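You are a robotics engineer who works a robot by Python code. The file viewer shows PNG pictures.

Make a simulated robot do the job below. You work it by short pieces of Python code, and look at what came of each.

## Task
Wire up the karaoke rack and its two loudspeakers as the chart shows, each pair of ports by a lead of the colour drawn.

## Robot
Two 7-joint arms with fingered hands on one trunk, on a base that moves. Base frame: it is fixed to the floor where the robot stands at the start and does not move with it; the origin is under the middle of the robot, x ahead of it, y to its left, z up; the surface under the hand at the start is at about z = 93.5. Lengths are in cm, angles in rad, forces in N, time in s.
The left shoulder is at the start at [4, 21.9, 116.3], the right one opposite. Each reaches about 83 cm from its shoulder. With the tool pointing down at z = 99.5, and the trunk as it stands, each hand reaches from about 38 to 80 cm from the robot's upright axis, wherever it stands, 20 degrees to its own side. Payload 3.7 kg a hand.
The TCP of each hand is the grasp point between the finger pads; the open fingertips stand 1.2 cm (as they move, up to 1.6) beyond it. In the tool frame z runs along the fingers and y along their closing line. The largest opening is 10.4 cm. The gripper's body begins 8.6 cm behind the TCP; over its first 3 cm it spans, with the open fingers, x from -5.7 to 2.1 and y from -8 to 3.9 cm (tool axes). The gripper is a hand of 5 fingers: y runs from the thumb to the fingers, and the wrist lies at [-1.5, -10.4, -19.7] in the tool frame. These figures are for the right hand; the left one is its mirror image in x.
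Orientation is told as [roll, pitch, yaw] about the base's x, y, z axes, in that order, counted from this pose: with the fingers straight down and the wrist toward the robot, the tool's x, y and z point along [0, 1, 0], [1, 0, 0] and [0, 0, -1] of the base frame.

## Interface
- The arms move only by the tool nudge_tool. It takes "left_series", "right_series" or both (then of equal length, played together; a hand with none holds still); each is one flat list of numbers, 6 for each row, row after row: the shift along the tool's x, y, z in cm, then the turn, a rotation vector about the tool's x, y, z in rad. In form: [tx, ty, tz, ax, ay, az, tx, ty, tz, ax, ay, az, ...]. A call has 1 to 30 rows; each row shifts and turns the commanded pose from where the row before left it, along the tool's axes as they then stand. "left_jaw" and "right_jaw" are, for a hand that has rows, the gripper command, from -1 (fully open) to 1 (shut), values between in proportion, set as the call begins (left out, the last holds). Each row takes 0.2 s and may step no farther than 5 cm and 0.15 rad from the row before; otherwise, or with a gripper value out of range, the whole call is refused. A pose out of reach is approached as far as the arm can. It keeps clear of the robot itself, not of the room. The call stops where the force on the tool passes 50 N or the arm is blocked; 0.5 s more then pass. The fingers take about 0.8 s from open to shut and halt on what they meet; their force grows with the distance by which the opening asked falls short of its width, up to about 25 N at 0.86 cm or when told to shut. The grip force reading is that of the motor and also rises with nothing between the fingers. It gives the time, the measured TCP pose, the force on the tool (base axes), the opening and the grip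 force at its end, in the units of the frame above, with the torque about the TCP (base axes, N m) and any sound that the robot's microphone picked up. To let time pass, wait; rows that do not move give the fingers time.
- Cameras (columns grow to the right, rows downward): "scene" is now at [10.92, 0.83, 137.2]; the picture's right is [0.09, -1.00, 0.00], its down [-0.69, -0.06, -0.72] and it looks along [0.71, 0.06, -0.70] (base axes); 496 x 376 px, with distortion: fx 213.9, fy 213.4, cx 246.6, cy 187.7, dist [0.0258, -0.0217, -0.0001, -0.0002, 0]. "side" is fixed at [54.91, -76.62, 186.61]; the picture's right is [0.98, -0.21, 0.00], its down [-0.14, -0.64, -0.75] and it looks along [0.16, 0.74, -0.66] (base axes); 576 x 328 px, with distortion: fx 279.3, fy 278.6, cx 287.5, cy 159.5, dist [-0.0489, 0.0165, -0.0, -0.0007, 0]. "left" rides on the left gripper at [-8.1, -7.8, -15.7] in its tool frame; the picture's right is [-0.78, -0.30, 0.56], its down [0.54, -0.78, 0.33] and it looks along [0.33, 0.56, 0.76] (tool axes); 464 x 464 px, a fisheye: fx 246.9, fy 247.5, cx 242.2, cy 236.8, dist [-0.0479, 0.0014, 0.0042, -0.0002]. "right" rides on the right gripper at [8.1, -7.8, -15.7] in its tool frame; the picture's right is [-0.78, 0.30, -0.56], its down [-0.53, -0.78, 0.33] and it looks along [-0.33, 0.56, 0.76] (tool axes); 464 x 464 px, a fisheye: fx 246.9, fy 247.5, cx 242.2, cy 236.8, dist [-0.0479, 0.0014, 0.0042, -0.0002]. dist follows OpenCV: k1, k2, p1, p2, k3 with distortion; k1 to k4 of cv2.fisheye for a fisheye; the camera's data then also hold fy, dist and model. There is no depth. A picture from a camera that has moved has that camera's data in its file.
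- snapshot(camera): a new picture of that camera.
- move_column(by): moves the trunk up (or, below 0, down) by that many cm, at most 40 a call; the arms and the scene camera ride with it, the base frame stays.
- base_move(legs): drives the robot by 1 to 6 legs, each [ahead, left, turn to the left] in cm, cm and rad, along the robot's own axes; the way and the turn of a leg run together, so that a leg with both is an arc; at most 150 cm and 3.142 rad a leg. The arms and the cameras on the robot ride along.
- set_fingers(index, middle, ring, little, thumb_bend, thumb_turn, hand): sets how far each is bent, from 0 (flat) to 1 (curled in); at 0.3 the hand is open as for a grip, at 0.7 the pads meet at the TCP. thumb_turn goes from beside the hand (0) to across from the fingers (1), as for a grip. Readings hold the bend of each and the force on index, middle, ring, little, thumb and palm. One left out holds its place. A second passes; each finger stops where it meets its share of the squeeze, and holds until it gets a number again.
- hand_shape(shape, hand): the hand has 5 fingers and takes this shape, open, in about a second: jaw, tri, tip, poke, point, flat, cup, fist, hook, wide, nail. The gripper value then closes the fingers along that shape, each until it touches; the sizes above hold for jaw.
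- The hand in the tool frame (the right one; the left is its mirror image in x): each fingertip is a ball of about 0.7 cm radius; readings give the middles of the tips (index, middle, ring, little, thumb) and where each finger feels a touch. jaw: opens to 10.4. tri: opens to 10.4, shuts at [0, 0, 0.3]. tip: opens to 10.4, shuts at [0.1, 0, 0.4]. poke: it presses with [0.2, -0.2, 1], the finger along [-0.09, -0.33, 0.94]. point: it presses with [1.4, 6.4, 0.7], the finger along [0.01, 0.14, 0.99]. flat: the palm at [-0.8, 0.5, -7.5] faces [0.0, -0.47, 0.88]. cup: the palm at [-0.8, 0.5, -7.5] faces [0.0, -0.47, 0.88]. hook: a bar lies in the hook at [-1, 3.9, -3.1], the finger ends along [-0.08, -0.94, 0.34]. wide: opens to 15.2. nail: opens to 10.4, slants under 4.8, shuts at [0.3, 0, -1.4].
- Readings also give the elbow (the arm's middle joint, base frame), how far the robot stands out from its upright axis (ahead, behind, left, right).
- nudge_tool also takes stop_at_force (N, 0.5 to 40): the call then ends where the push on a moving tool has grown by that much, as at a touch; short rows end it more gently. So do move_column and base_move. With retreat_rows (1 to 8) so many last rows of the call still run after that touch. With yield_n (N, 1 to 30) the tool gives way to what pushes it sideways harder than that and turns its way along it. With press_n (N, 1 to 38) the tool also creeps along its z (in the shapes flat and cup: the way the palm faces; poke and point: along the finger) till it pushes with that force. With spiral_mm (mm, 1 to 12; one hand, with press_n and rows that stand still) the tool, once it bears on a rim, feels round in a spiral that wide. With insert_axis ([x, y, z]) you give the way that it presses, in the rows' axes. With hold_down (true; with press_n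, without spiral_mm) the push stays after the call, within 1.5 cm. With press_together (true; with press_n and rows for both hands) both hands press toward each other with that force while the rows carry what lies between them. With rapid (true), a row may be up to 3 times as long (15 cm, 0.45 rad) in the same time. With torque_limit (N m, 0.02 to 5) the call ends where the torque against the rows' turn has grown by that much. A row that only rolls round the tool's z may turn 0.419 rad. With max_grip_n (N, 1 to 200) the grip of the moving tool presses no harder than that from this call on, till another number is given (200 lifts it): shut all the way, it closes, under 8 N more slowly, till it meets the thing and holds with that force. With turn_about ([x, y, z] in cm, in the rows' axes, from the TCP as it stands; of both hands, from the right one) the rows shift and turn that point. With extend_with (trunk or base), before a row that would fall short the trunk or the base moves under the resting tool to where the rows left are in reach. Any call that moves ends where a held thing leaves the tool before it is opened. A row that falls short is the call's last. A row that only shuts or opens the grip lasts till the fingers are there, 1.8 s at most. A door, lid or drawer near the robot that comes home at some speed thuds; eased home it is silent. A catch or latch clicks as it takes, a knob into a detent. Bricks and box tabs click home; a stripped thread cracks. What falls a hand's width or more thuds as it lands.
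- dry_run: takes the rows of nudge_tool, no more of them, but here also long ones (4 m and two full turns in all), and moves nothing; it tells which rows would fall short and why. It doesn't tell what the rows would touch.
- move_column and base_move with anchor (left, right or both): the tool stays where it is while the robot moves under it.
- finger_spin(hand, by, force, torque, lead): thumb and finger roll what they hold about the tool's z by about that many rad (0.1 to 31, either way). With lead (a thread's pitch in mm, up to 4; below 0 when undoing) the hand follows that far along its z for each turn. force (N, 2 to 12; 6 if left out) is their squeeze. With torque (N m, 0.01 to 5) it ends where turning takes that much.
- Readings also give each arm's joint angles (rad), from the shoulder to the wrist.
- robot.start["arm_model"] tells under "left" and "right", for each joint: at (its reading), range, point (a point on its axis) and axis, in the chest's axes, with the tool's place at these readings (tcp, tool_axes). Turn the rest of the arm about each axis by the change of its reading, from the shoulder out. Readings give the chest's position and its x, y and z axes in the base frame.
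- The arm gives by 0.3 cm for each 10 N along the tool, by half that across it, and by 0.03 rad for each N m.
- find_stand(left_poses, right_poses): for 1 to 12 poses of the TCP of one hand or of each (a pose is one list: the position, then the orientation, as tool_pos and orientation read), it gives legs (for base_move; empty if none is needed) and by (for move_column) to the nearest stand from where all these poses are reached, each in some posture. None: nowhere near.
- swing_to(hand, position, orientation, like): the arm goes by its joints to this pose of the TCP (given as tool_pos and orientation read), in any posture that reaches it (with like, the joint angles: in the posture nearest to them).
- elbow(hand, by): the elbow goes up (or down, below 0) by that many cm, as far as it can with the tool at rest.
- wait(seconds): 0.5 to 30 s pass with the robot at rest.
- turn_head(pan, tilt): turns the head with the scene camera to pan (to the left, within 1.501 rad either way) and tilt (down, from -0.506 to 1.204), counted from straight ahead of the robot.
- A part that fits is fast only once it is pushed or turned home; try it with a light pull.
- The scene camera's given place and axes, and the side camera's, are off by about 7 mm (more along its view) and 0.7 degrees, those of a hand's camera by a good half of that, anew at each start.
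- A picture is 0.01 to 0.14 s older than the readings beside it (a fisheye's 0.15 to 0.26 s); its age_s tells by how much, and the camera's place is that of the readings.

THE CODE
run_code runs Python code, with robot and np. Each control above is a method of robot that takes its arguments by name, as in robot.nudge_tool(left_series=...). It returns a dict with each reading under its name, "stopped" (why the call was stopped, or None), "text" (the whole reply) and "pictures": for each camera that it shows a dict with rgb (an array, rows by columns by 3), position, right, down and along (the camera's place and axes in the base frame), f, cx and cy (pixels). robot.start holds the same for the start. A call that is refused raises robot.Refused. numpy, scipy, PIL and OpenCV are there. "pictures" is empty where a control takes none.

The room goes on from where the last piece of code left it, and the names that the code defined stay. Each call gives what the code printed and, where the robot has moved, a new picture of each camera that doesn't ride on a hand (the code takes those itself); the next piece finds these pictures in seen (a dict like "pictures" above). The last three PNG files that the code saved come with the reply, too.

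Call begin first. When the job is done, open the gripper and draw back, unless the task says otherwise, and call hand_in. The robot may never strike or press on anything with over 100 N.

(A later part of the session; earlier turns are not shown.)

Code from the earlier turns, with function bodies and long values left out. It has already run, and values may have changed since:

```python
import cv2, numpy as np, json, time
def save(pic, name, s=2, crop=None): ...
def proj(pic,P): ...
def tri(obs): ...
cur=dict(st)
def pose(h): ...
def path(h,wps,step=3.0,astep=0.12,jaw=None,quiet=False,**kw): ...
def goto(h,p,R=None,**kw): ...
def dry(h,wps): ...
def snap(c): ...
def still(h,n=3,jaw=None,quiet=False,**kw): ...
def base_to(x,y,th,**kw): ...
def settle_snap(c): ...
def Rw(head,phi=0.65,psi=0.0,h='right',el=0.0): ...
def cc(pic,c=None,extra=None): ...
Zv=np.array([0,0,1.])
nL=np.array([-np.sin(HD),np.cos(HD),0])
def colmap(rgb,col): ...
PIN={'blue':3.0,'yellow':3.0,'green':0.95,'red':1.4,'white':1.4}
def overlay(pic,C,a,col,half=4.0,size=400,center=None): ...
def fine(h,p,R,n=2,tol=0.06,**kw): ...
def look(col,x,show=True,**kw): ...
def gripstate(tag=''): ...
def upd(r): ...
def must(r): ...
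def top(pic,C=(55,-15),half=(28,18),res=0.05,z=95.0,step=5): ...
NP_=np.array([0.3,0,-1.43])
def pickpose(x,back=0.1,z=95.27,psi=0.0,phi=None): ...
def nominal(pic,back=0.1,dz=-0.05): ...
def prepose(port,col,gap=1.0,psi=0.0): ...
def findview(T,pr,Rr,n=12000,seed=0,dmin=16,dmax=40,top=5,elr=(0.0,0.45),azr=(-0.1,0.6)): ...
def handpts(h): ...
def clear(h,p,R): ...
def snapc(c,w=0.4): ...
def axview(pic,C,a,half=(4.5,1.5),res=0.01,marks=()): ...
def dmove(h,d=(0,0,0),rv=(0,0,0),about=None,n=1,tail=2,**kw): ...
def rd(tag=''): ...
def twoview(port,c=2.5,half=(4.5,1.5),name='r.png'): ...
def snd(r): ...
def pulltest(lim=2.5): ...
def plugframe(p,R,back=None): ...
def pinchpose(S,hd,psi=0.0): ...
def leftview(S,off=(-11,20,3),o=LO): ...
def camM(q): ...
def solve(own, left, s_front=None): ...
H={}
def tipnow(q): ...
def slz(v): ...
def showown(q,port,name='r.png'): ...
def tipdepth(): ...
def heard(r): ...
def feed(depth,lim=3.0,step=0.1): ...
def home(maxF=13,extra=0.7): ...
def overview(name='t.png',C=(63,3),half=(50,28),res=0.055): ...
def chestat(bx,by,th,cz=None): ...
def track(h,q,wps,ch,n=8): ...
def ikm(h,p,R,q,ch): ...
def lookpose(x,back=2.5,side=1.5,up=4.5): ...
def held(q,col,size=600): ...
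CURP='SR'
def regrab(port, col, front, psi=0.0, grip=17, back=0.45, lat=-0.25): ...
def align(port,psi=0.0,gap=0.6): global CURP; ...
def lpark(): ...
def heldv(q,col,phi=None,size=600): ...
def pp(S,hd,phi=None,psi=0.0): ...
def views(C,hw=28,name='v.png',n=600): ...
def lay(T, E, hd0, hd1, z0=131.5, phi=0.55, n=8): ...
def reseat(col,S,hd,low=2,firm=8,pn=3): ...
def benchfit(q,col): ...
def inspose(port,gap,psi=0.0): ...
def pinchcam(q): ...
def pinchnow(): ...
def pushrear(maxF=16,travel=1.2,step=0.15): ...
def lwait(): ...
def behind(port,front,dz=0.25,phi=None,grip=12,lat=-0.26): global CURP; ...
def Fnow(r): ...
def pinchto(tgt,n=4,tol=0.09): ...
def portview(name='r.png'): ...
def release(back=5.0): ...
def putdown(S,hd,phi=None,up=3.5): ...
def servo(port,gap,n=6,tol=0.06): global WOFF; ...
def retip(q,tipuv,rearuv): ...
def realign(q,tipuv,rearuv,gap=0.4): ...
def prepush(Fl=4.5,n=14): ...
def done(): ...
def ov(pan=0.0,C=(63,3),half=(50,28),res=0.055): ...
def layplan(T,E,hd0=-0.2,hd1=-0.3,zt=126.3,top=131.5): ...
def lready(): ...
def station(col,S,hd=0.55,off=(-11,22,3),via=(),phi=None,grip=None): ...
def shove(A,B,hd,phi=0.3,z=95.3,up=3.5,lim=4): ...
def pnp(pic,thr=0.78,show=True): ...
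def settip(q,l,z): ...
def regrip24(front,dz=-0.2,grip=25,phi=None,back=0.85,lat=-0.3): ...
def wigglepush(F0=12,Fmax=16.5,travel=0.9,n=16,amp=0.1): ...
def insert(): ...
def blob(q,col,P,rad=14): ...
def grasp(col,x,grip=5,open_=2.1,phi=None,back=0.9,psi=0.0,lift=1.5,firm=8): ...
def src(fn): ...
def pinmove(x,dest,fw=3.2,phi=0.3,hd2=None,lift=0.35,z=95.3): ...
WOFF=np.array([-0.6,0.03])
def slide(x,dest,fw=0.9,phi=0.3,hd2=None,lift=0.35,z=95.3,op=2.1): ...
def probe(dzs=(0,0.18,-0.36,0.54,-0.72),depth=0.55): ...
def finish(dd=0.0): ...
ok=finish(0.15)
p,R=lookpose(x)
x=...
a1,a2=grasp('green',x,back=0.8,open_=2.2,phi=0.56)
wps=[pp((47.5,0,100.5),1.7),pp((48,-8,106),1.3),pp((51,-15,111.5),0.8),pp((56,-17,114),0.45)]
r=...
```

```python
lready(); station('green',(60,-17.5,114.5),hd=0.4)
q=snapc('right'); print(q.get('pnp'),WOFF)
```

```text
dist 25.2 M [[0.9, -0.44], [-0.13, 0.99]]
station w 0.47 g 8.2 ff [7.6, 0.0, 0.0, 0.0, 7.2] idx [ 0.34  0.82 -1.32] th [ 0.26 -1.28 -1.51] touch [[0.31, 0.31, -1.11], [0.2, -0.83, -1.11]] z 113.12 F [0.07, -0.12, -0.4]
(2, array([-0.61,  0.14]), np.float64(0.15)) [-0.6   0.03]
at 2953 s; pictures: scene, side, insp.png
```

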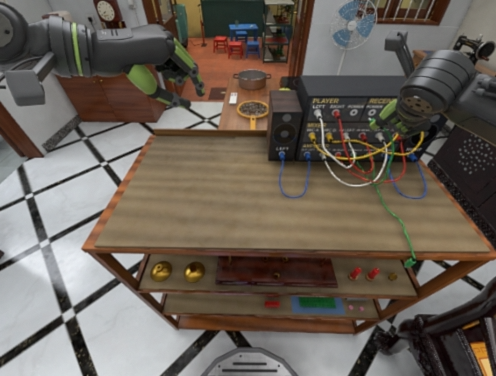

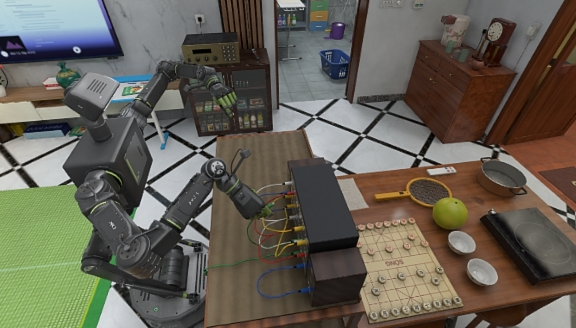

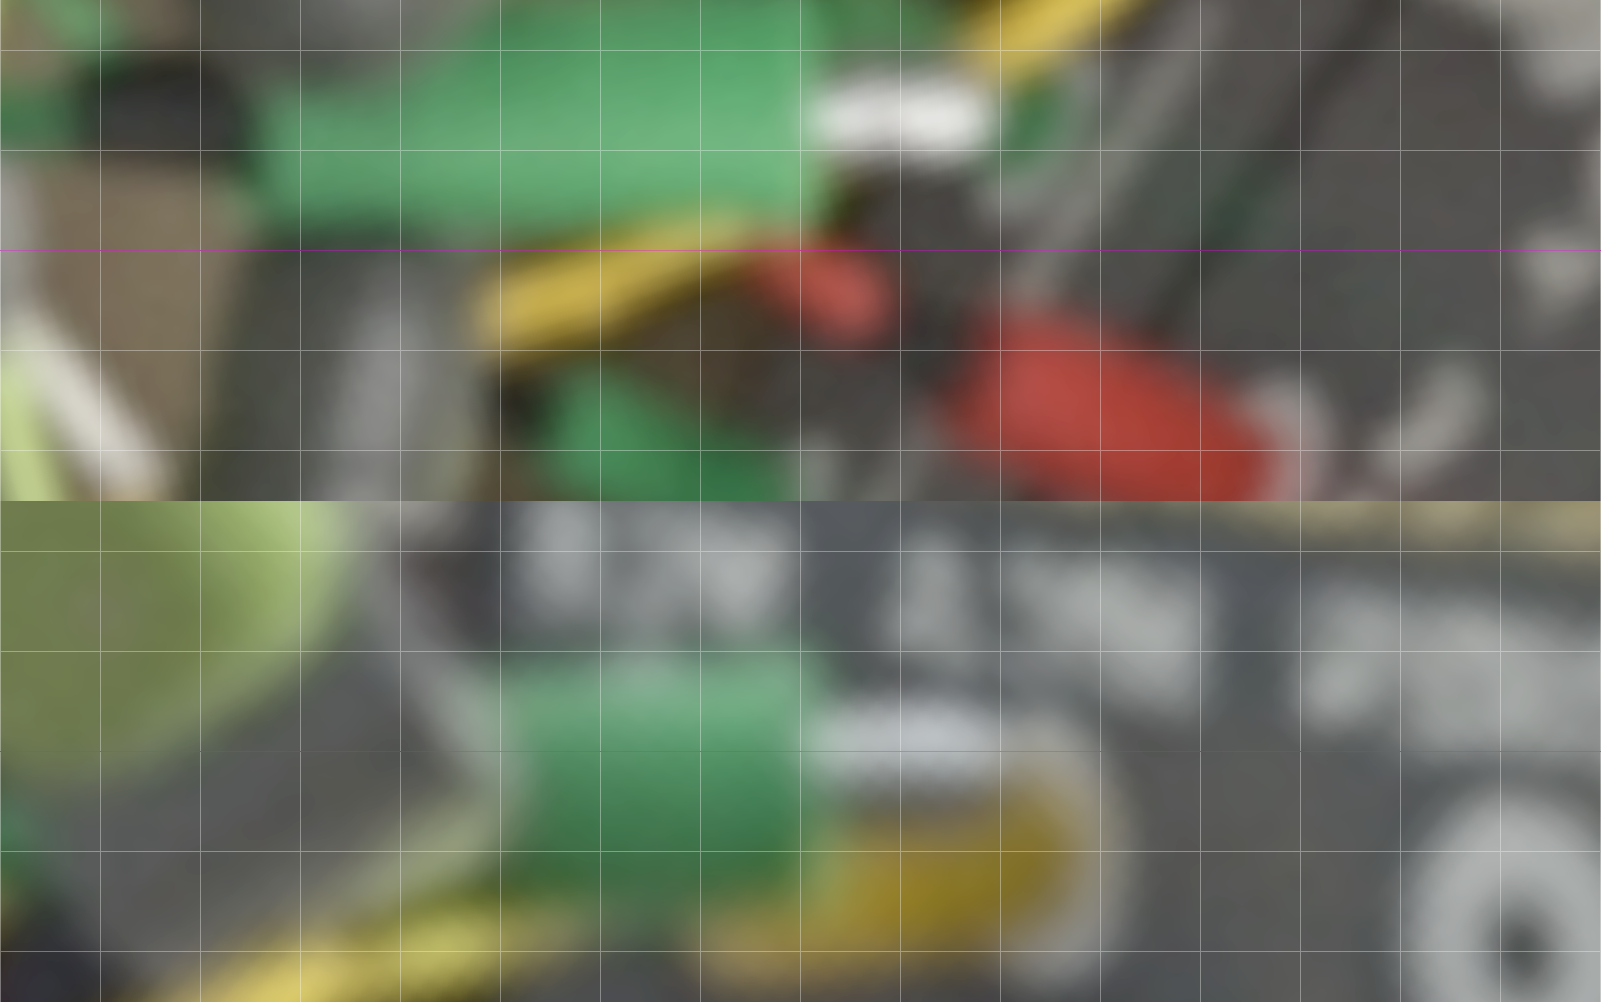

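```python
solve([(537,113),(995,118)],[(550,790),(1005,760)])
WOFF=np.array([-0.62,0.1])
q,e=align('T3',gap=0.6)
```

```text
in hand: centre [ 0.16  0.7  -0.1 ] dir [0.997, 0.019, 0.069] tip [2.45 0.75 0.06]
clear (1.1, 17.3)
 tip [-0.92 -0.21 -0.17] by readings [-0.77  0.25 -0.13] dir [0.006, -0.0] 1
 tip [-0.71 -0.03  0.08] by readings [-0.45  0.35  0.06] dir [0.005, 0.002] 1
 tip [-0.68  0.03  0.06] by readings [-0.4   0.34  0.02] dir [0.005, 0.001] 1
 tip [-0.56 -0.01  0.09] by readings [-0.43  0.37  0.01] dir [0.006, 0.0] 1
 tip [-0.59 -0.03 -0.08] by readings [-0.42  0.45  0.03] dir [0.005, 0.003] 1
 tip [-0.65  0.08 -0.06] by readings [-0.3   0.56 -0.06] dir [0.004, 0.002] 1
 tip [-0.61 -0.01 -0.1 ] by readings [-0.37  0.39 -0.05] dir [0.005, 0.001] 1
 w 0.44 g 8.5 ff [7.5, 0.0, 0.0, 0.0, 7.0] idx [ 0.34  0.82 -1.32] th [ 0.26 -1.28 -1.51] touch [[0.24, 0.31, -1.13], [0.31, -0.83, -1.03]] z 110.99 F [0.31, 0.22, -0.28]
at 2964 s; pictures: scene, side, al.png
```

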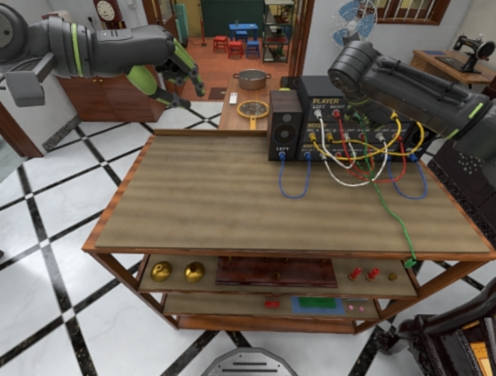

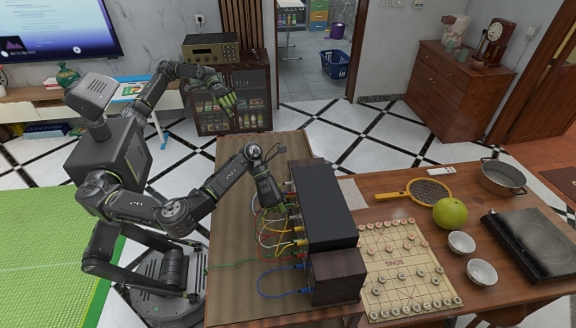

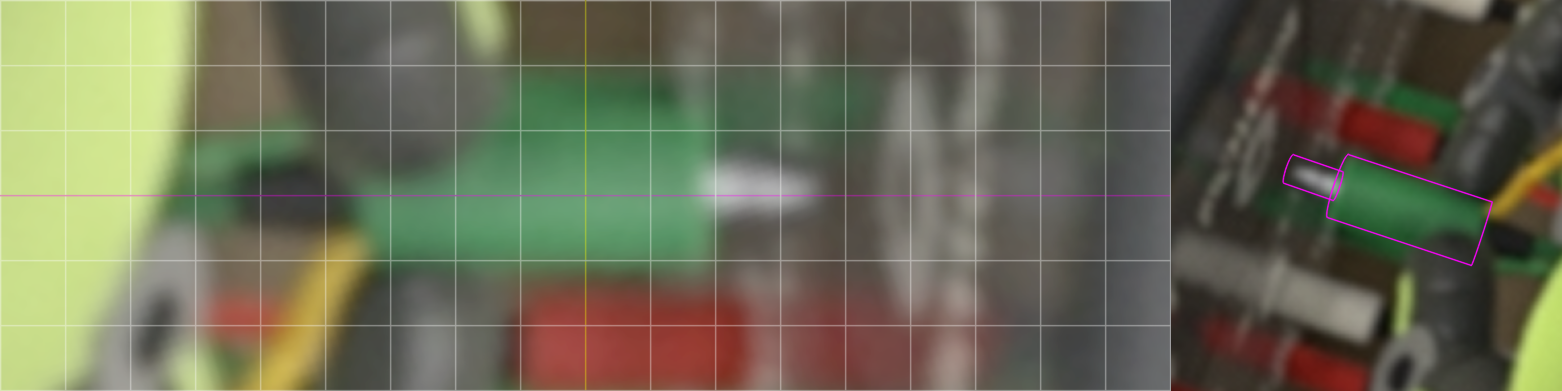

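```python
ok=probe(dzs=(0,-0.16,0.34,-0.52,0.7),depth=0.55)
print(ok)
if ok: ok=finish(0.0); print(ok)
else: gripstate(); q=snapc('right'); showown(q,CURP,'al.png')
```

```text
feed [ 0.2  -0.14  0.06] F [-1.13 -0.5  -0.11] stopped
feed [ 0.21  0.07 -0.22] F [-0.59 -0.08 -0.04] stopped
feed [ 0.19 -0.1   0.13] F [-0.42  0.02 -0.02] stopped
feed [ 0.27  0.09 -0.33] F [-1.55 -0.19 -0.68] stopped
feed [ 0.2  -0.1   0.26] F [ 0.25  0.54 -0.23] stopped
False
 w 0.42 g 3.8 ff [4.4, 0.1, 0.0, 0.0, 4.7] idx [ 0.34  0.82 -1.32] th [ 0.39 -1.37 -1.49] touch [[0.15, 0.31, -0.86], [0.3, -0.76, -0.94]] z 111.36 F [0.28, 0.52, -0.23]
no ports
at 2985 s; pictures: scene, side, al.png
```

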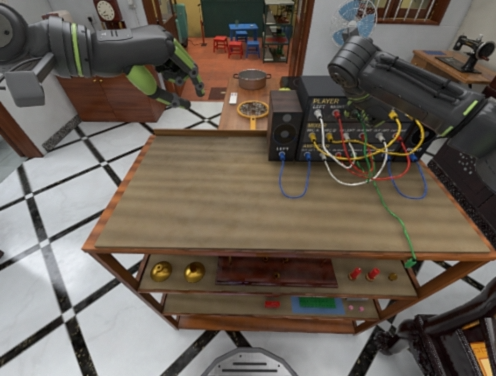

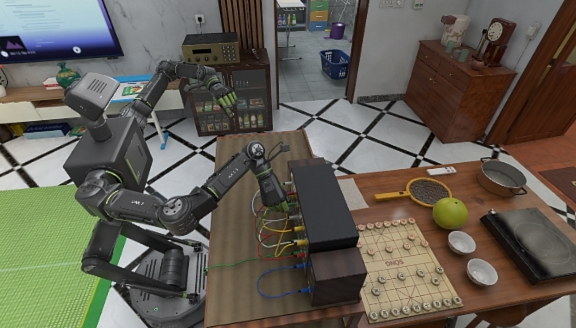

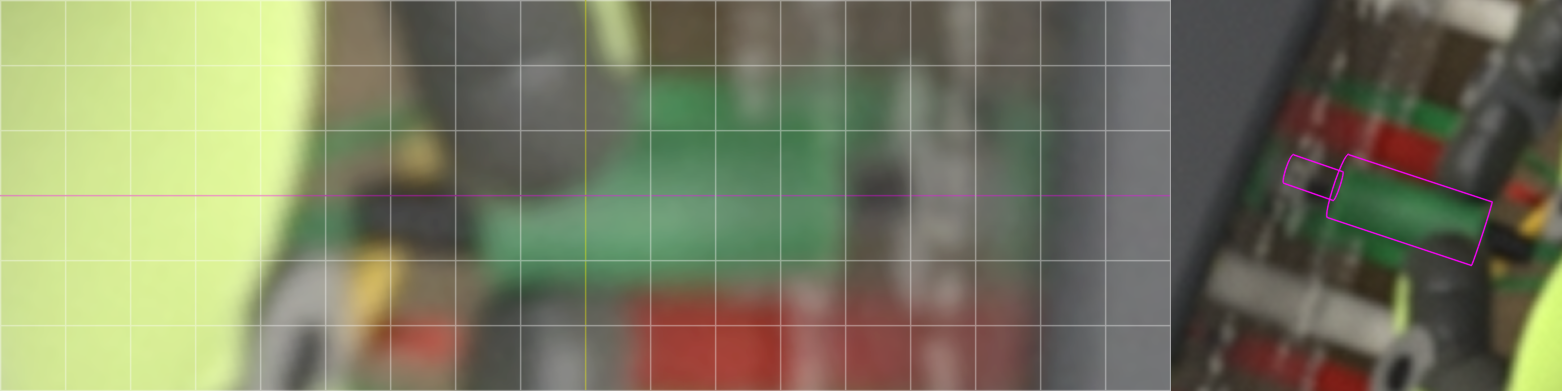

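```python
e=tipdepth(); dmove('right',d=-e[2]*Zv-e[1]*nL*0.5,n=2,tail=2); print(tipdepth(),Fnow(cur))
ok=finish(0.2); print(ok)
```

```text
[0.33 0.03 0.07] [-1.25 -0.15 -0.05]
  pre [0.41 0.04 0.11] F [-2.57 -0.2  -0.19] g 19.8
  pre [0.43 0.02 0.11] F [-4.05  0.29 -0.3 ] g 21.9
  pre [ 0.34 -0.02  0.06] F [-5.81  0.19 -0.62] g 22.2
no ports
  pinch [-2.37 -0.03  0.17] readings [-1.75 -0.09  0.17]
no ports
  pinch [-2.48 -0.47 -0.07] readings [-1.85 -0.53 -0.07]
no ports
  pinch [-2.6  -0.21 -0.05] readings [-1.98 -0.27 -0.05]
regrip w 0.43 g 11.1 ff [11.2, 0.1, 0.0, 0.0, 10.3] idx [ 0.3   0.78 -1.32] th [ 0.21 -1.34 -1.52] touch [[0.21, 0.45, -0.97], [0.28, -0.8, -1.06]] z 110.94 F [-1.41, 0.1, 0.33]
   [0.22 0.   0.  ] t 0.04 F [-4.77  0.32  0.2 ]
   [0.22 0.   0.  ] t 0.06 F [-6.97  1.16 -0.1 ]
   [0.22 0.09 0.  ] t 0.25 F [-9.91 -0.45  0.22]
   [0.16 0.   0.  ] t 0.27 F [-11.83  -0.48  -0.09]
   [ 0.1 -0.   0. ] t 0.46 F [-14.04   0.07  -0.55]
   [0.  0.  0.1] t 0.53 F [-13.96  -0.1    0.07]
   [0.  0.1 0. ] t 0.53 F [-12.17  -0.13  -0.12]
   [ 0.1 -0.   0. ] t 0.54 F [-13.36  -1.08   0.17]
   [-0.   -0.09  0.  ] t 0.72 F [-11.01  -0.46  -0.33]
   SOUND ['heard: snap']
   [0.12 0.   0.  ] t 0.75 F [-10.07   0.55  -0.02]
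pull s,l,z [-0.81 -0.17 -1.33] rot [-0.007, -0.045, 0.0] F [3.56, 1.01, 0.16] None
open w 1.92 g 0.0 ff [0.0, 0.0, 0.0, 0.0, 0.3] idx [ 0.33  1.8  -1.43] th [ 0.2  -1.69 -1.49] touch [[-0.18, -4.72, -1.74]] z 111.05 F [-0.02, -0.35, -0.15]
pinch [-7.88 -0.02  2.86] [-7.27 -0.11  2.86] (1, array([-0.61,  0.13]), np.float64(0.0))
True
at 3021 s; pictures: scene, side, r.png
```

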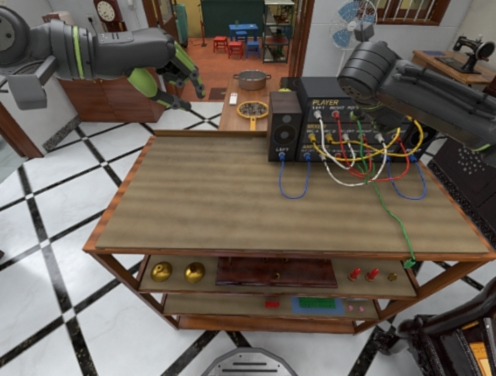

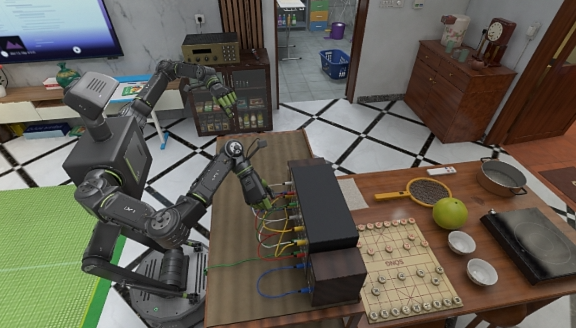

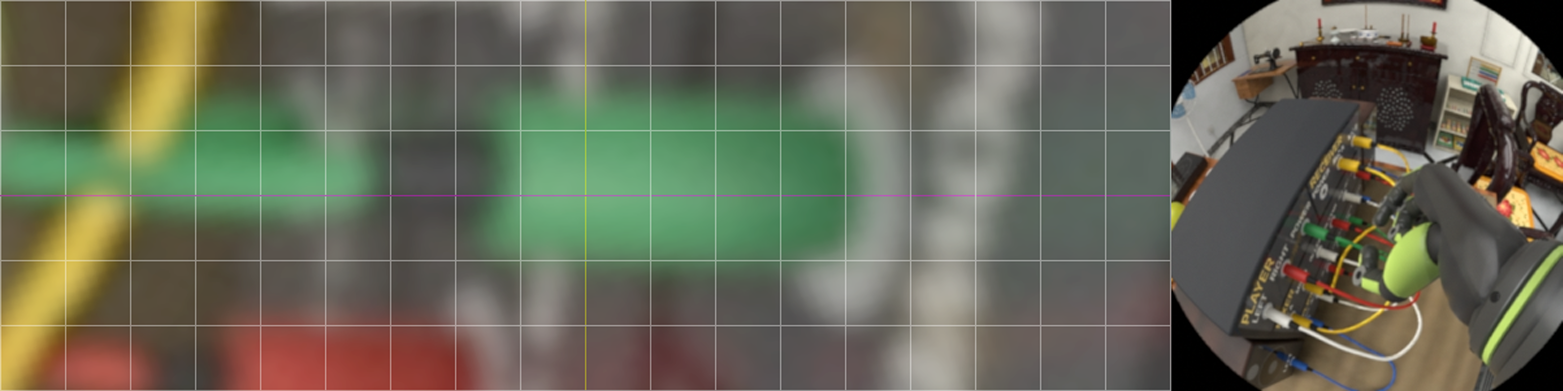

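```python
lpark()
must(path('right',[pp((56,-15,121),0.3),pp((47,-8,120),1.2)],step=2.5,quiet=True))
base_to(-14,2,-0.04); print(cur['robot x, y, heading'],pose('right')[0])
upd(robot.turn_head(pan=-0.4,tilt=0.8))
s,d,r=views((38,-23,93),hw=10)
```

```text
base [-14.2, 1.79, -0.042] None [49.1, 31.7, 60.6, 58.4]
[-14.2, 1.79, -0.042] [ 29.07 -20.98 118.69]
at 3032 s; pictures: scene, side, v.png
```

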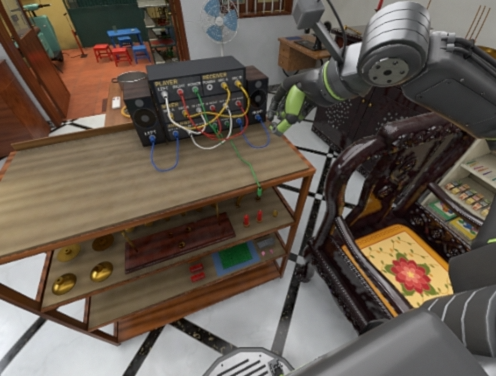

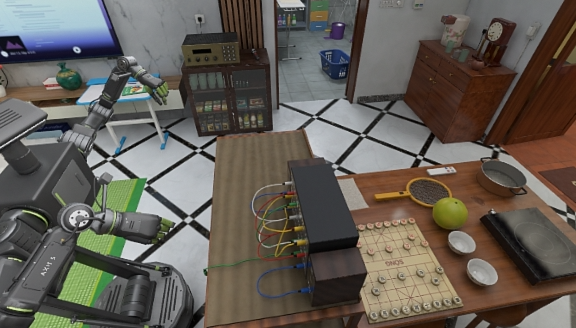

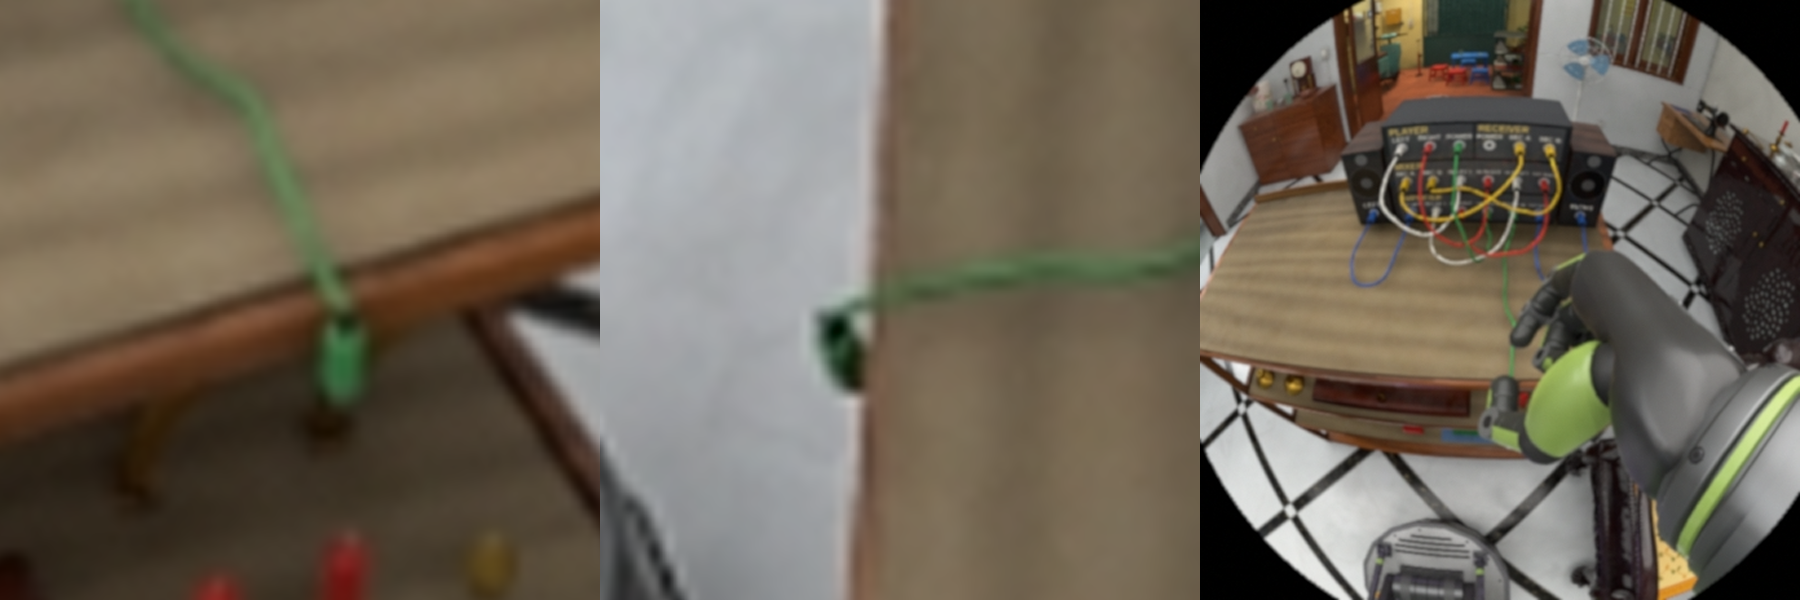

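```python
uvs=blob(s,'green',(35.5,-23,92.3),rad=6); print(uvs, proj(s,np.array([35.5,-23,92.3])))
Pg,err=tri([(s,*uvs),(d,*blob(d,'green',(35.5,-23,92.3),rad=4))]); print(Pg,err)
def hp(S,hd=np.pi-0.06,phi=0.55,el=-np.pi/2):
    R=Rw(hd,phi,0.0,'right',el); return np.array(S,float)-R@NP_,R
S_=np.array([35.5,-23,93.1])
wps=[pp((30,-20,114),2.0,0.3),hp((29,-22,108),2.7,el=-0.9),hp((28,-23,100)),hp(S_+[-5,1.5,2.5]),hp(S_)]
r=dry('right',wps); print(cur['right_joint angles'] if 'right_joint angles' in cur else [k for k in cur])
```

```text
(np.float64(259.0316947943437), np.float64(191.89111827091483)) [258.11 191.79]
[ 35.65 -23.29  92.05] [0.12, 0.12]
every row is in reach
right fingertips at the last pose, as now bent (base frame): [[35.7, -21.2, 93.2], [33.2, -23.2, 95.9], [33.5, -23.5, 97.7], [33.5, -23.6, 99.1], [35.4, -24.6, 93.4]]
[1.761, 1.25, -1.211, 2.225, 1.401, -1.34, 1.545]
at 3032 s; pictures: scene, side
```

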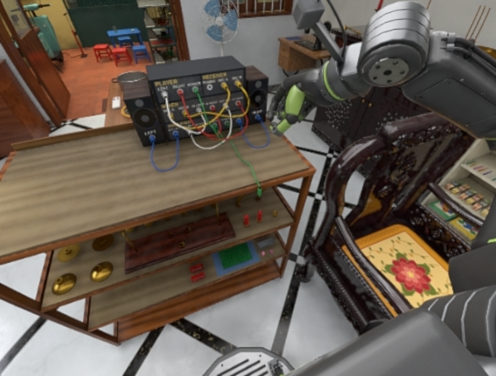

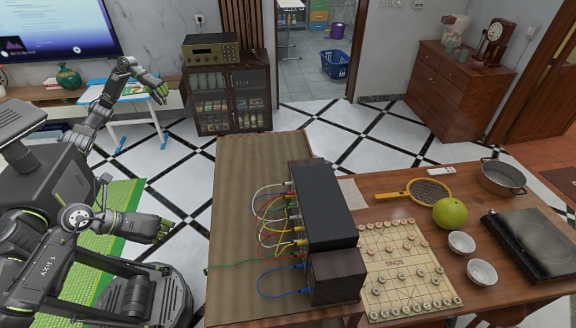

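```python
S_=np.array([35.6,-23.25,92.9])
for w in [pp((30,-20,114),2.0,0.3),hp((29,-22,108),2.7,el=-0.9),hp((28,-23,100))]:
    must(goto('right',*w,step=2.0,astep=0.1,stop_at_force=None) if False else goto('right',*w,step=2.0,astep=0.1))
print(cur['right_joint angles'])
a0=cc(settle_snap('right'))
must(goto('right',*hp(S_+[-4.5,-1.5,2.5]),step=1.0,jaw=0.55))
a=cc(settle_snap('right'))
save(np.hstack([cv2.resize(a0['rgb'],(600,600),interpolation=cv2.INTER_CUBIC),cv2.resize(a['rgb'],(600,600),interpolation=cv2.INTER_CUBIC),overlay(a,Pg,-Zv,'green',size=600)]),'look.png',1)
```

```text
right p [ 29.94 -19.68 112.66] o [0.301, 0.0, 0.427] F [-0.4, 1.0, 0.4] w 1.92 g 0.0 el [2.49, -48.99, 120.6] stop None
right p [ 29.79 -22.36 106.77] o [-0.353, 0.0, 1.125] F [-0.3, -0.4, -0.4] w 1.92 g 0.1 el [0.16, -49.93, 119.75] stop None
right p [ 29.3  -23.25  99.49] o [-1.016, -0.002, 1.517] F [-1.0, -0.5, 0.2] w 1.92 g 0.1 el [-8.32, -51.76, 118.43] stop None
[1.1, 1.513, -1.45, 2.318, 0.794, -0.229, -0.656]
right p [ 32.54 -24.82  94.81] o [-1.022, 0.001, 1.51] F [0.5, -0.5, 0.0] w 2.32 g 0.1 el [-5.6, -51.28, 116.38] stop None
at 3042 s; pictures: scene, side, look.png
```

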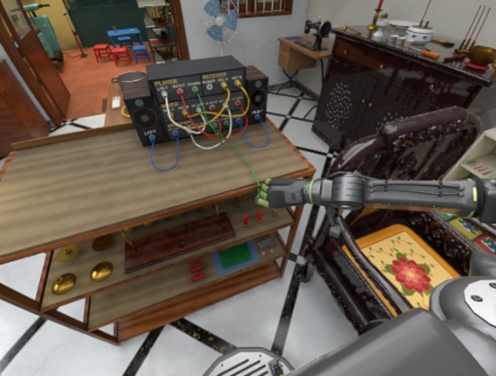

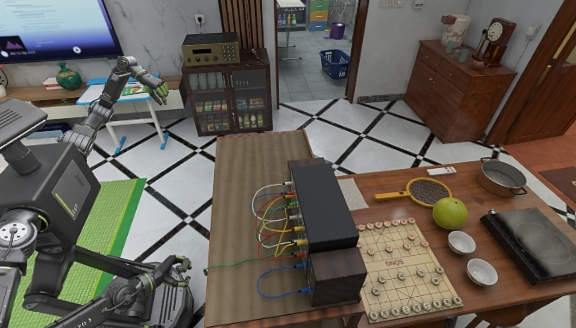

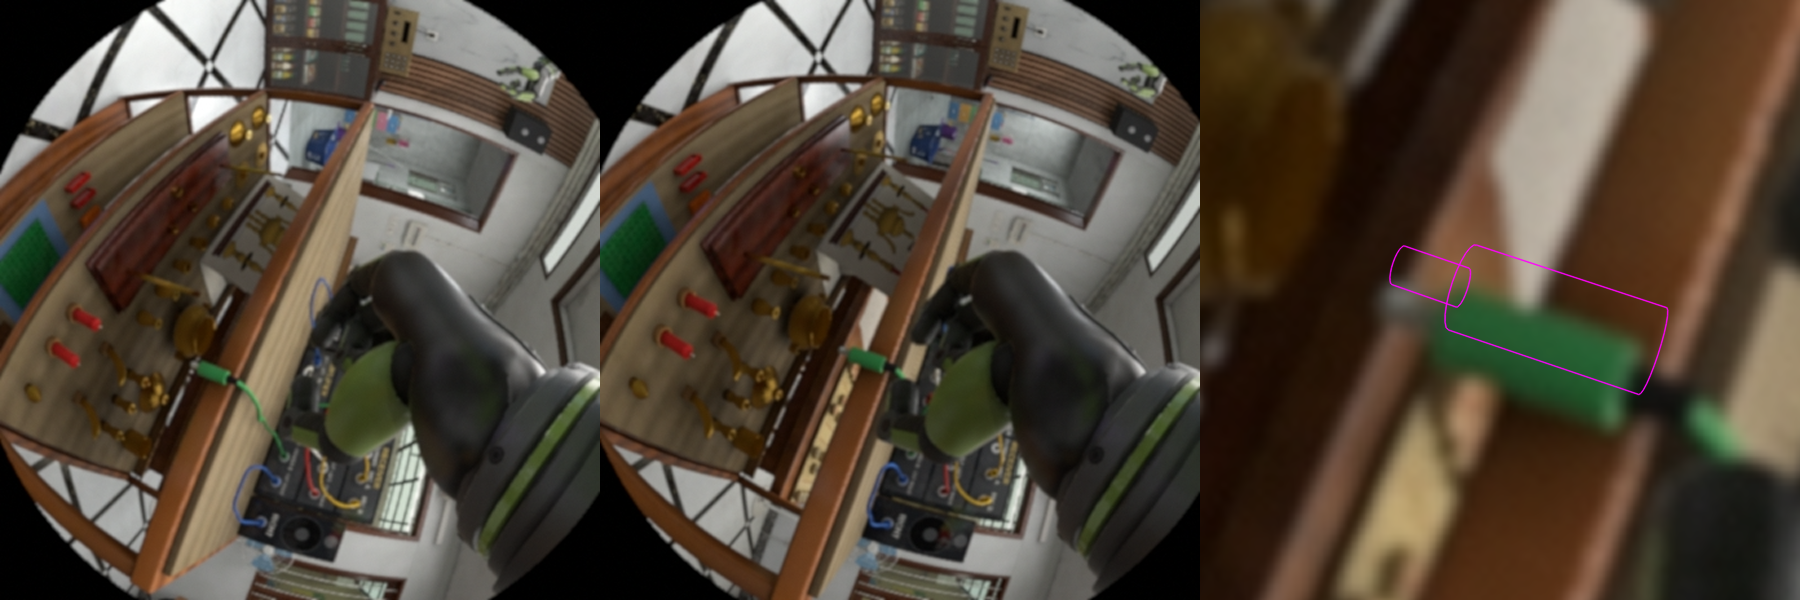

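```python
def cent(q,P,rad=16):
    m=colmap(q['rgb'],'green'); u,v=proj(q,np.array(P,float)); Y,X=np.mgrid[:m.shape[0],:m.shape[1]]
    for i in range(3):
        w=(m>0.5*m[np.hypot(X-u,Y-v)<rad].max())*(np.hypot(X-u,Y-v)<rad); u,v=(w*X).sum()/w.sum(),(w*Y).sum()/w.sum()
    return u,v
must(goto('right',*hp(S_+[-4.5,7,2.0]),step=1.5,quiet=True)); b=cc(settle_snap('right'))
must(goto('right',*hp(S_+[-4.5,-7,2.0]),step=1.5,quiet=True)); c=cc(settle_snap('right'))
P0=Pg+[0,-0.6,-0.2]
ob=[(q,*cent(q,P0,rad=r_)) for q,r_ in ((a,18),(b,20),(c,18),(a0,16))]
Pg2,err=tri(ob); print(Pg2,err)
save(np.hstack([overlay(q,Pg2,-Zv,'green',size=450) for q in (a0,a,b,c)]),'look.png',1)
```

```text
[ 36.22 -23.63  92.  ] [0.1, 0.05, 0.13, 0.08]
at 3047 s; pictures: scene, side, look.png
```

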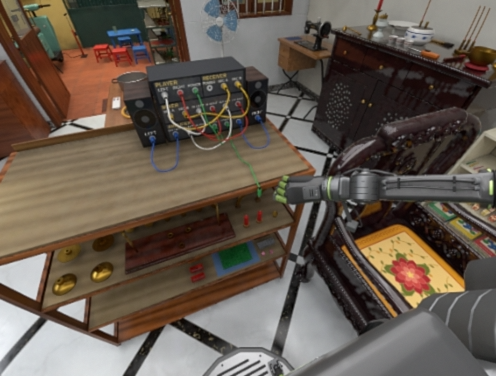

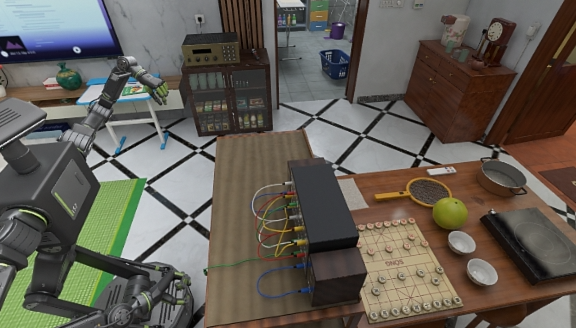

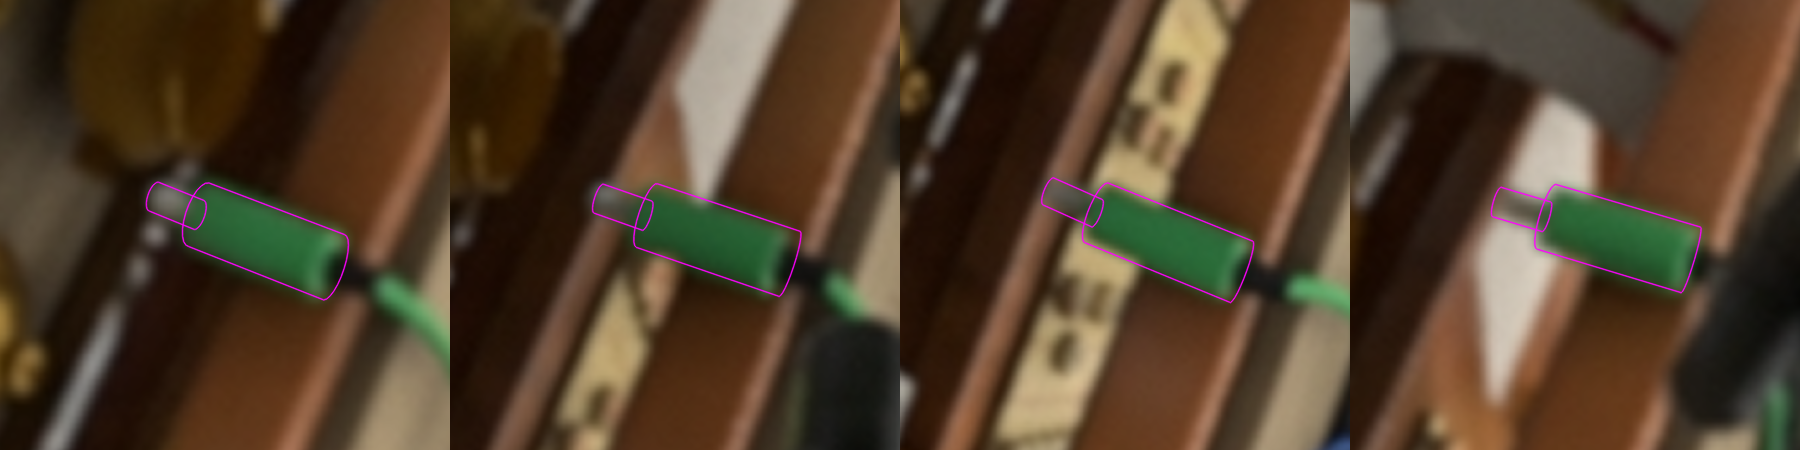

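```python
Sg=Pg2+np.array([-0.08,0.1,0.75])
must(goto('right',*hp(Sg+[-3.5,0,0.3]),step=1.2,quiet=True,jaw=1-2.4/5.2))
p,R=hp(Sg); fine('right',p+[-1.8,0,0],R,n=2,tol=0.1)
r=goto('right',p,R,step=0.2,stop_at_force=3,quiet=True); print(pose('right')[0]-p,r['stopped'])
a1=cc(settle_snap('right')); print(pose('right')[0]-p,cur['right_finger forces'])
save(np.hstack([heldv(a1,'green'),overlay(a1,Pg2,-Zv,'green',size=600)]),'h.png',1)
```

```text
[-0.03 -0.14 -0.07] None
[-0.04 -0.13 -0.07] [0.0, 0.0, 0.0, 0.1, 0.0, 0.0]
at 3052 s; pictures: scene, side, h.png
```

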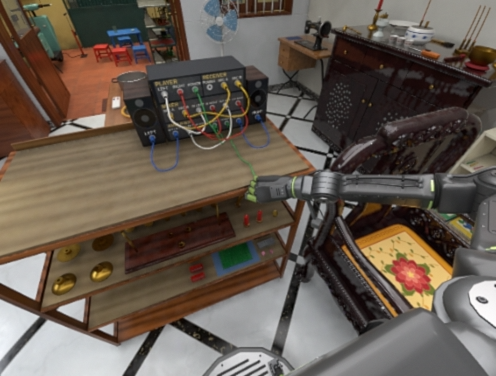

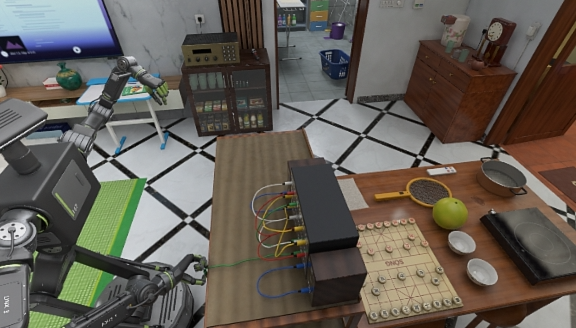

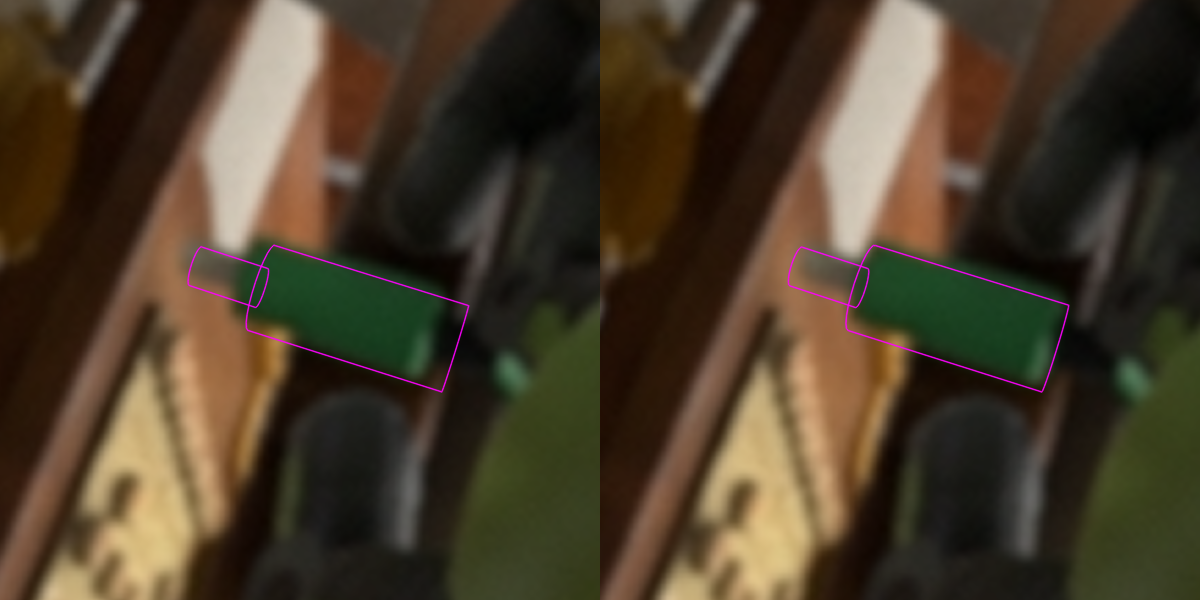

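```python
still('right',8,jaw=1,max_grip_n=5,quiet=True); gripstate('5')
still('right',3,jaw=1,max_grip_n=8,quiet=True); gripstate('8')
if cur['right_finger_force']<5: still('right',4,jaw=1,max_grip_n=18,quiet=True); gripstate('18')
a1=cc(snap('right'))
if cur['right_gripper_width']>0.25:
    p,R=pose('right'); must(path('right',[(p+[-0.2,0,2.5],R),(p+[0.5,0,6],R),(p+[3,0.5,8],R)],step=0.5,quiet=True)); gripstate('lifted')
a2=cc(settle_snap('right'))
save(np.hstack([heldv(a1,'green'),heldv(a2,'green')]),'h.png',1)
```

```text
5 w 0.63 g 4.8 ff [5.0, 0.0, 0.0, 0.0, 5.1] idx [ 0.44  0.88 -1.28] th [ 0.29 -1.24 -1.5 ] touch [[0.38, 0.44, -1.38], [0.28, -0.79, -1.46]] z 92.18 F [-0.24, -0.15, 0.06]
8 w 0.58 g 8.2 ff [7.7, 0.1, 0.0, 0.0, 7.7] idx [ 0.44  0.88 -1.28] th [ 0.18 -1.31 -1.52] touch [[0.33, 0.35, -1.39], [0.3, -0.83, -1.43]] z 92.18 F [-0.16, 0.04, 0.26]
lifted w 0.55 g 8.0 ff [7.7, 0.0, 0.0, 0.0, 7.8] idx [ 0.44  0.88 -1.28] th [ 0.18 -1.31 -1.52] touch [[0.34, 0.35, -1.33], [0.29, -0.84, -1.45]] z 100.22 F [-0.16, 0.04, 0.26]
at 3061 s; pictures: scene, side, h.png
```

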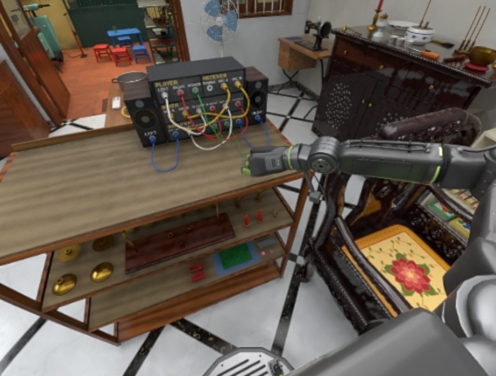

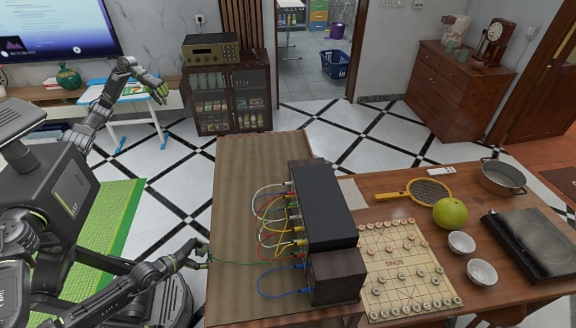

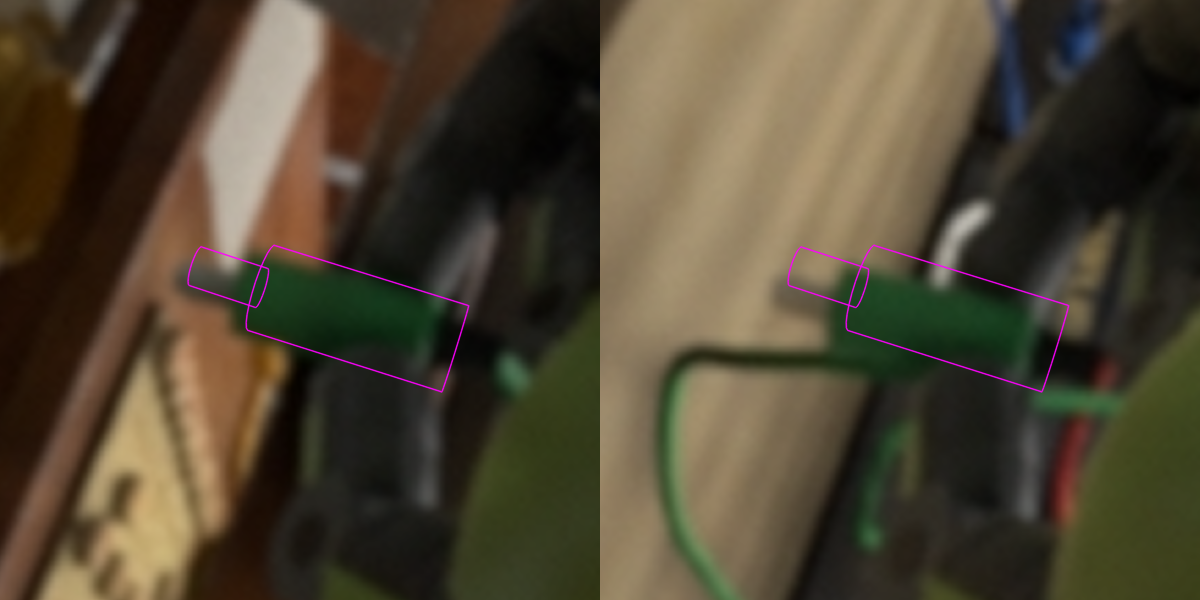

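```python
wps=[hp((40.5,-22,105)),hp((41,-21,106),2.7,el=-0.9),pp((41.5,-21,107),2.0,0.35),pp((44,-21,108),1.3,0.55)]
r=dry('right',wps)
if 'every row' in r['text']:
    must(path('right',wps,step=0.8,astep=0.06)); gripstate()
    base_to(2,11,-0.04,anchor='right'); print(cur['robot x, y, heading'],pose('right')[0])
    upd(robot.turn_head(pan=-0.3,tilt=0.75))
    s,d,r=views((55,-20,104),hw=20)
```

```text
every row is in reach
right fingertips at the last pose, as now bent (base frame): [[45.0, -21.2, 108.0], [43.0, -24.2, 111.3], [42.2, -25.8, 110.9], [41.8, -27.0, 110.7], [42.8, -20.8, 108.1]]
right p [ 44.15 -20.63 106.7 ] o [0.559, -0.003, -0.267] F [-0.8, 0.6, 0.3] w 0.59 g 8.0 el [6.97, -46.35, 123.84] stop None
 w 0.59 g 8.0 ff [8.3, 0.1, 0.1, 0.0, 8.4] idx [ 0.4   0.74 -1.42] th [ 0.24 -1.33 -1.56] touch [[0.26, 0.38, -1.47], [0.18, -0.9, -1.51]] z 106.7 F [0.07, 0.02, -0.15]
base [1.87, 10.91, -0.038] None [48.1, 31.7, 60.7, 60.1]
[1.87, 10.91, -0.038] [ 43.8  -20.48 106.62]
at 3076 s; pictures: scene, side, v.png
```

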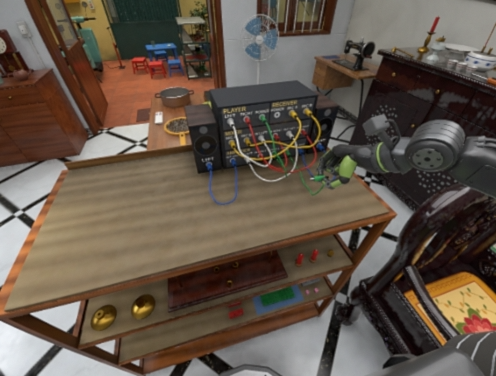

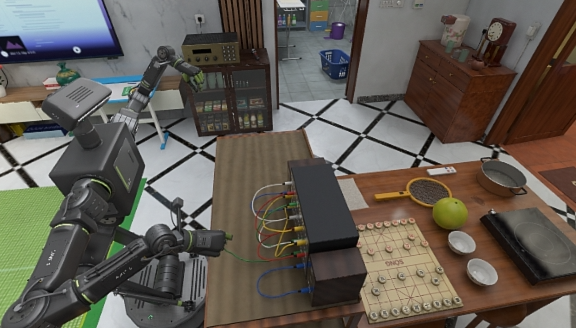

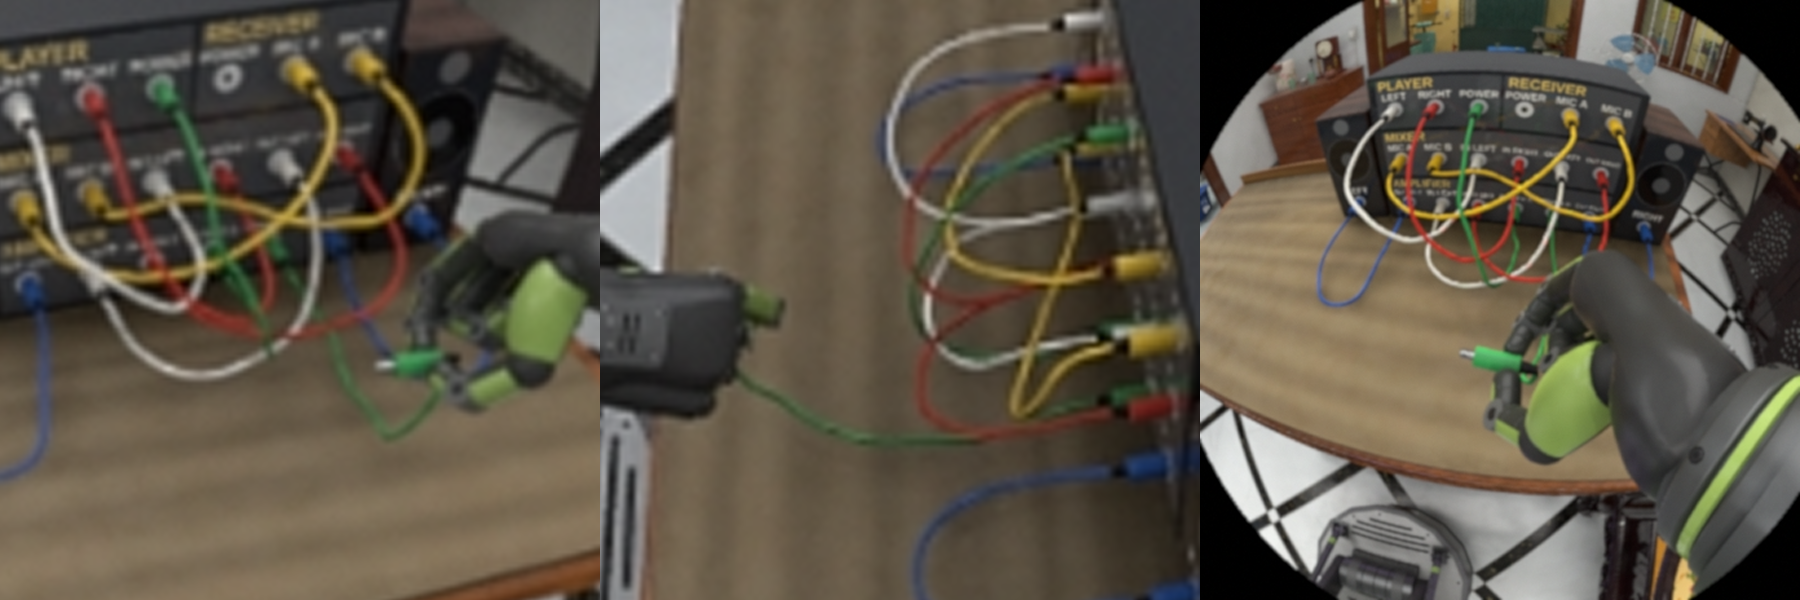

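```python
wps=[pp((48,-22,112),0.9),pp((55,-22,115),0.5)]
must(path('right',wps,step=0.9,astep=0.06)); 
base_to(4.4,13,-0.04,anchor='right'); print(cur['robot x, y, heading'],pose('right')[0])
upd(robot.turn_head(pan=0.0,tilt=0.8))
lready(); station('green',(59.5,-22,115.3),hd=0.4)
q=snapc('right'); print(q.get('pnp'),WOFF)
```

```text
right p [ 55.6  -21.54 113.66] o [0.548, 0.001, -1.07] F [-0.2, 0.8, 0.5] w 0.54 g 7.9 el [20.01, -38.58, 125.21] stop None
base [4.46, 13.48, -0.033] None [54.3, 31.7, 60.6, 57.4]
[4.46, 13.48, -0.033] [ 55.31 -21.73 113.7 ]
dist 25.1 M [[0.9, -0.43], [-0.11, 0.99]]
station w 0.54 g 7.7 ff [7.8, 0.0, 0.1, 0.0, 7.6] idx [ 0.35  0.88 -1.34] th [ 0.24 -1.33 -1.56] touch [[0.31, 0.38, -1.48], [0.18, -0.84, -1.37]] z 113.89 F [-0.36, -0.21, -0.3]
(1, array([-0.56,  0.09]), np.float64(0.0)) [-0.62  0.1 ]
at 3095 s; pictures: scene, side, insp.png
```

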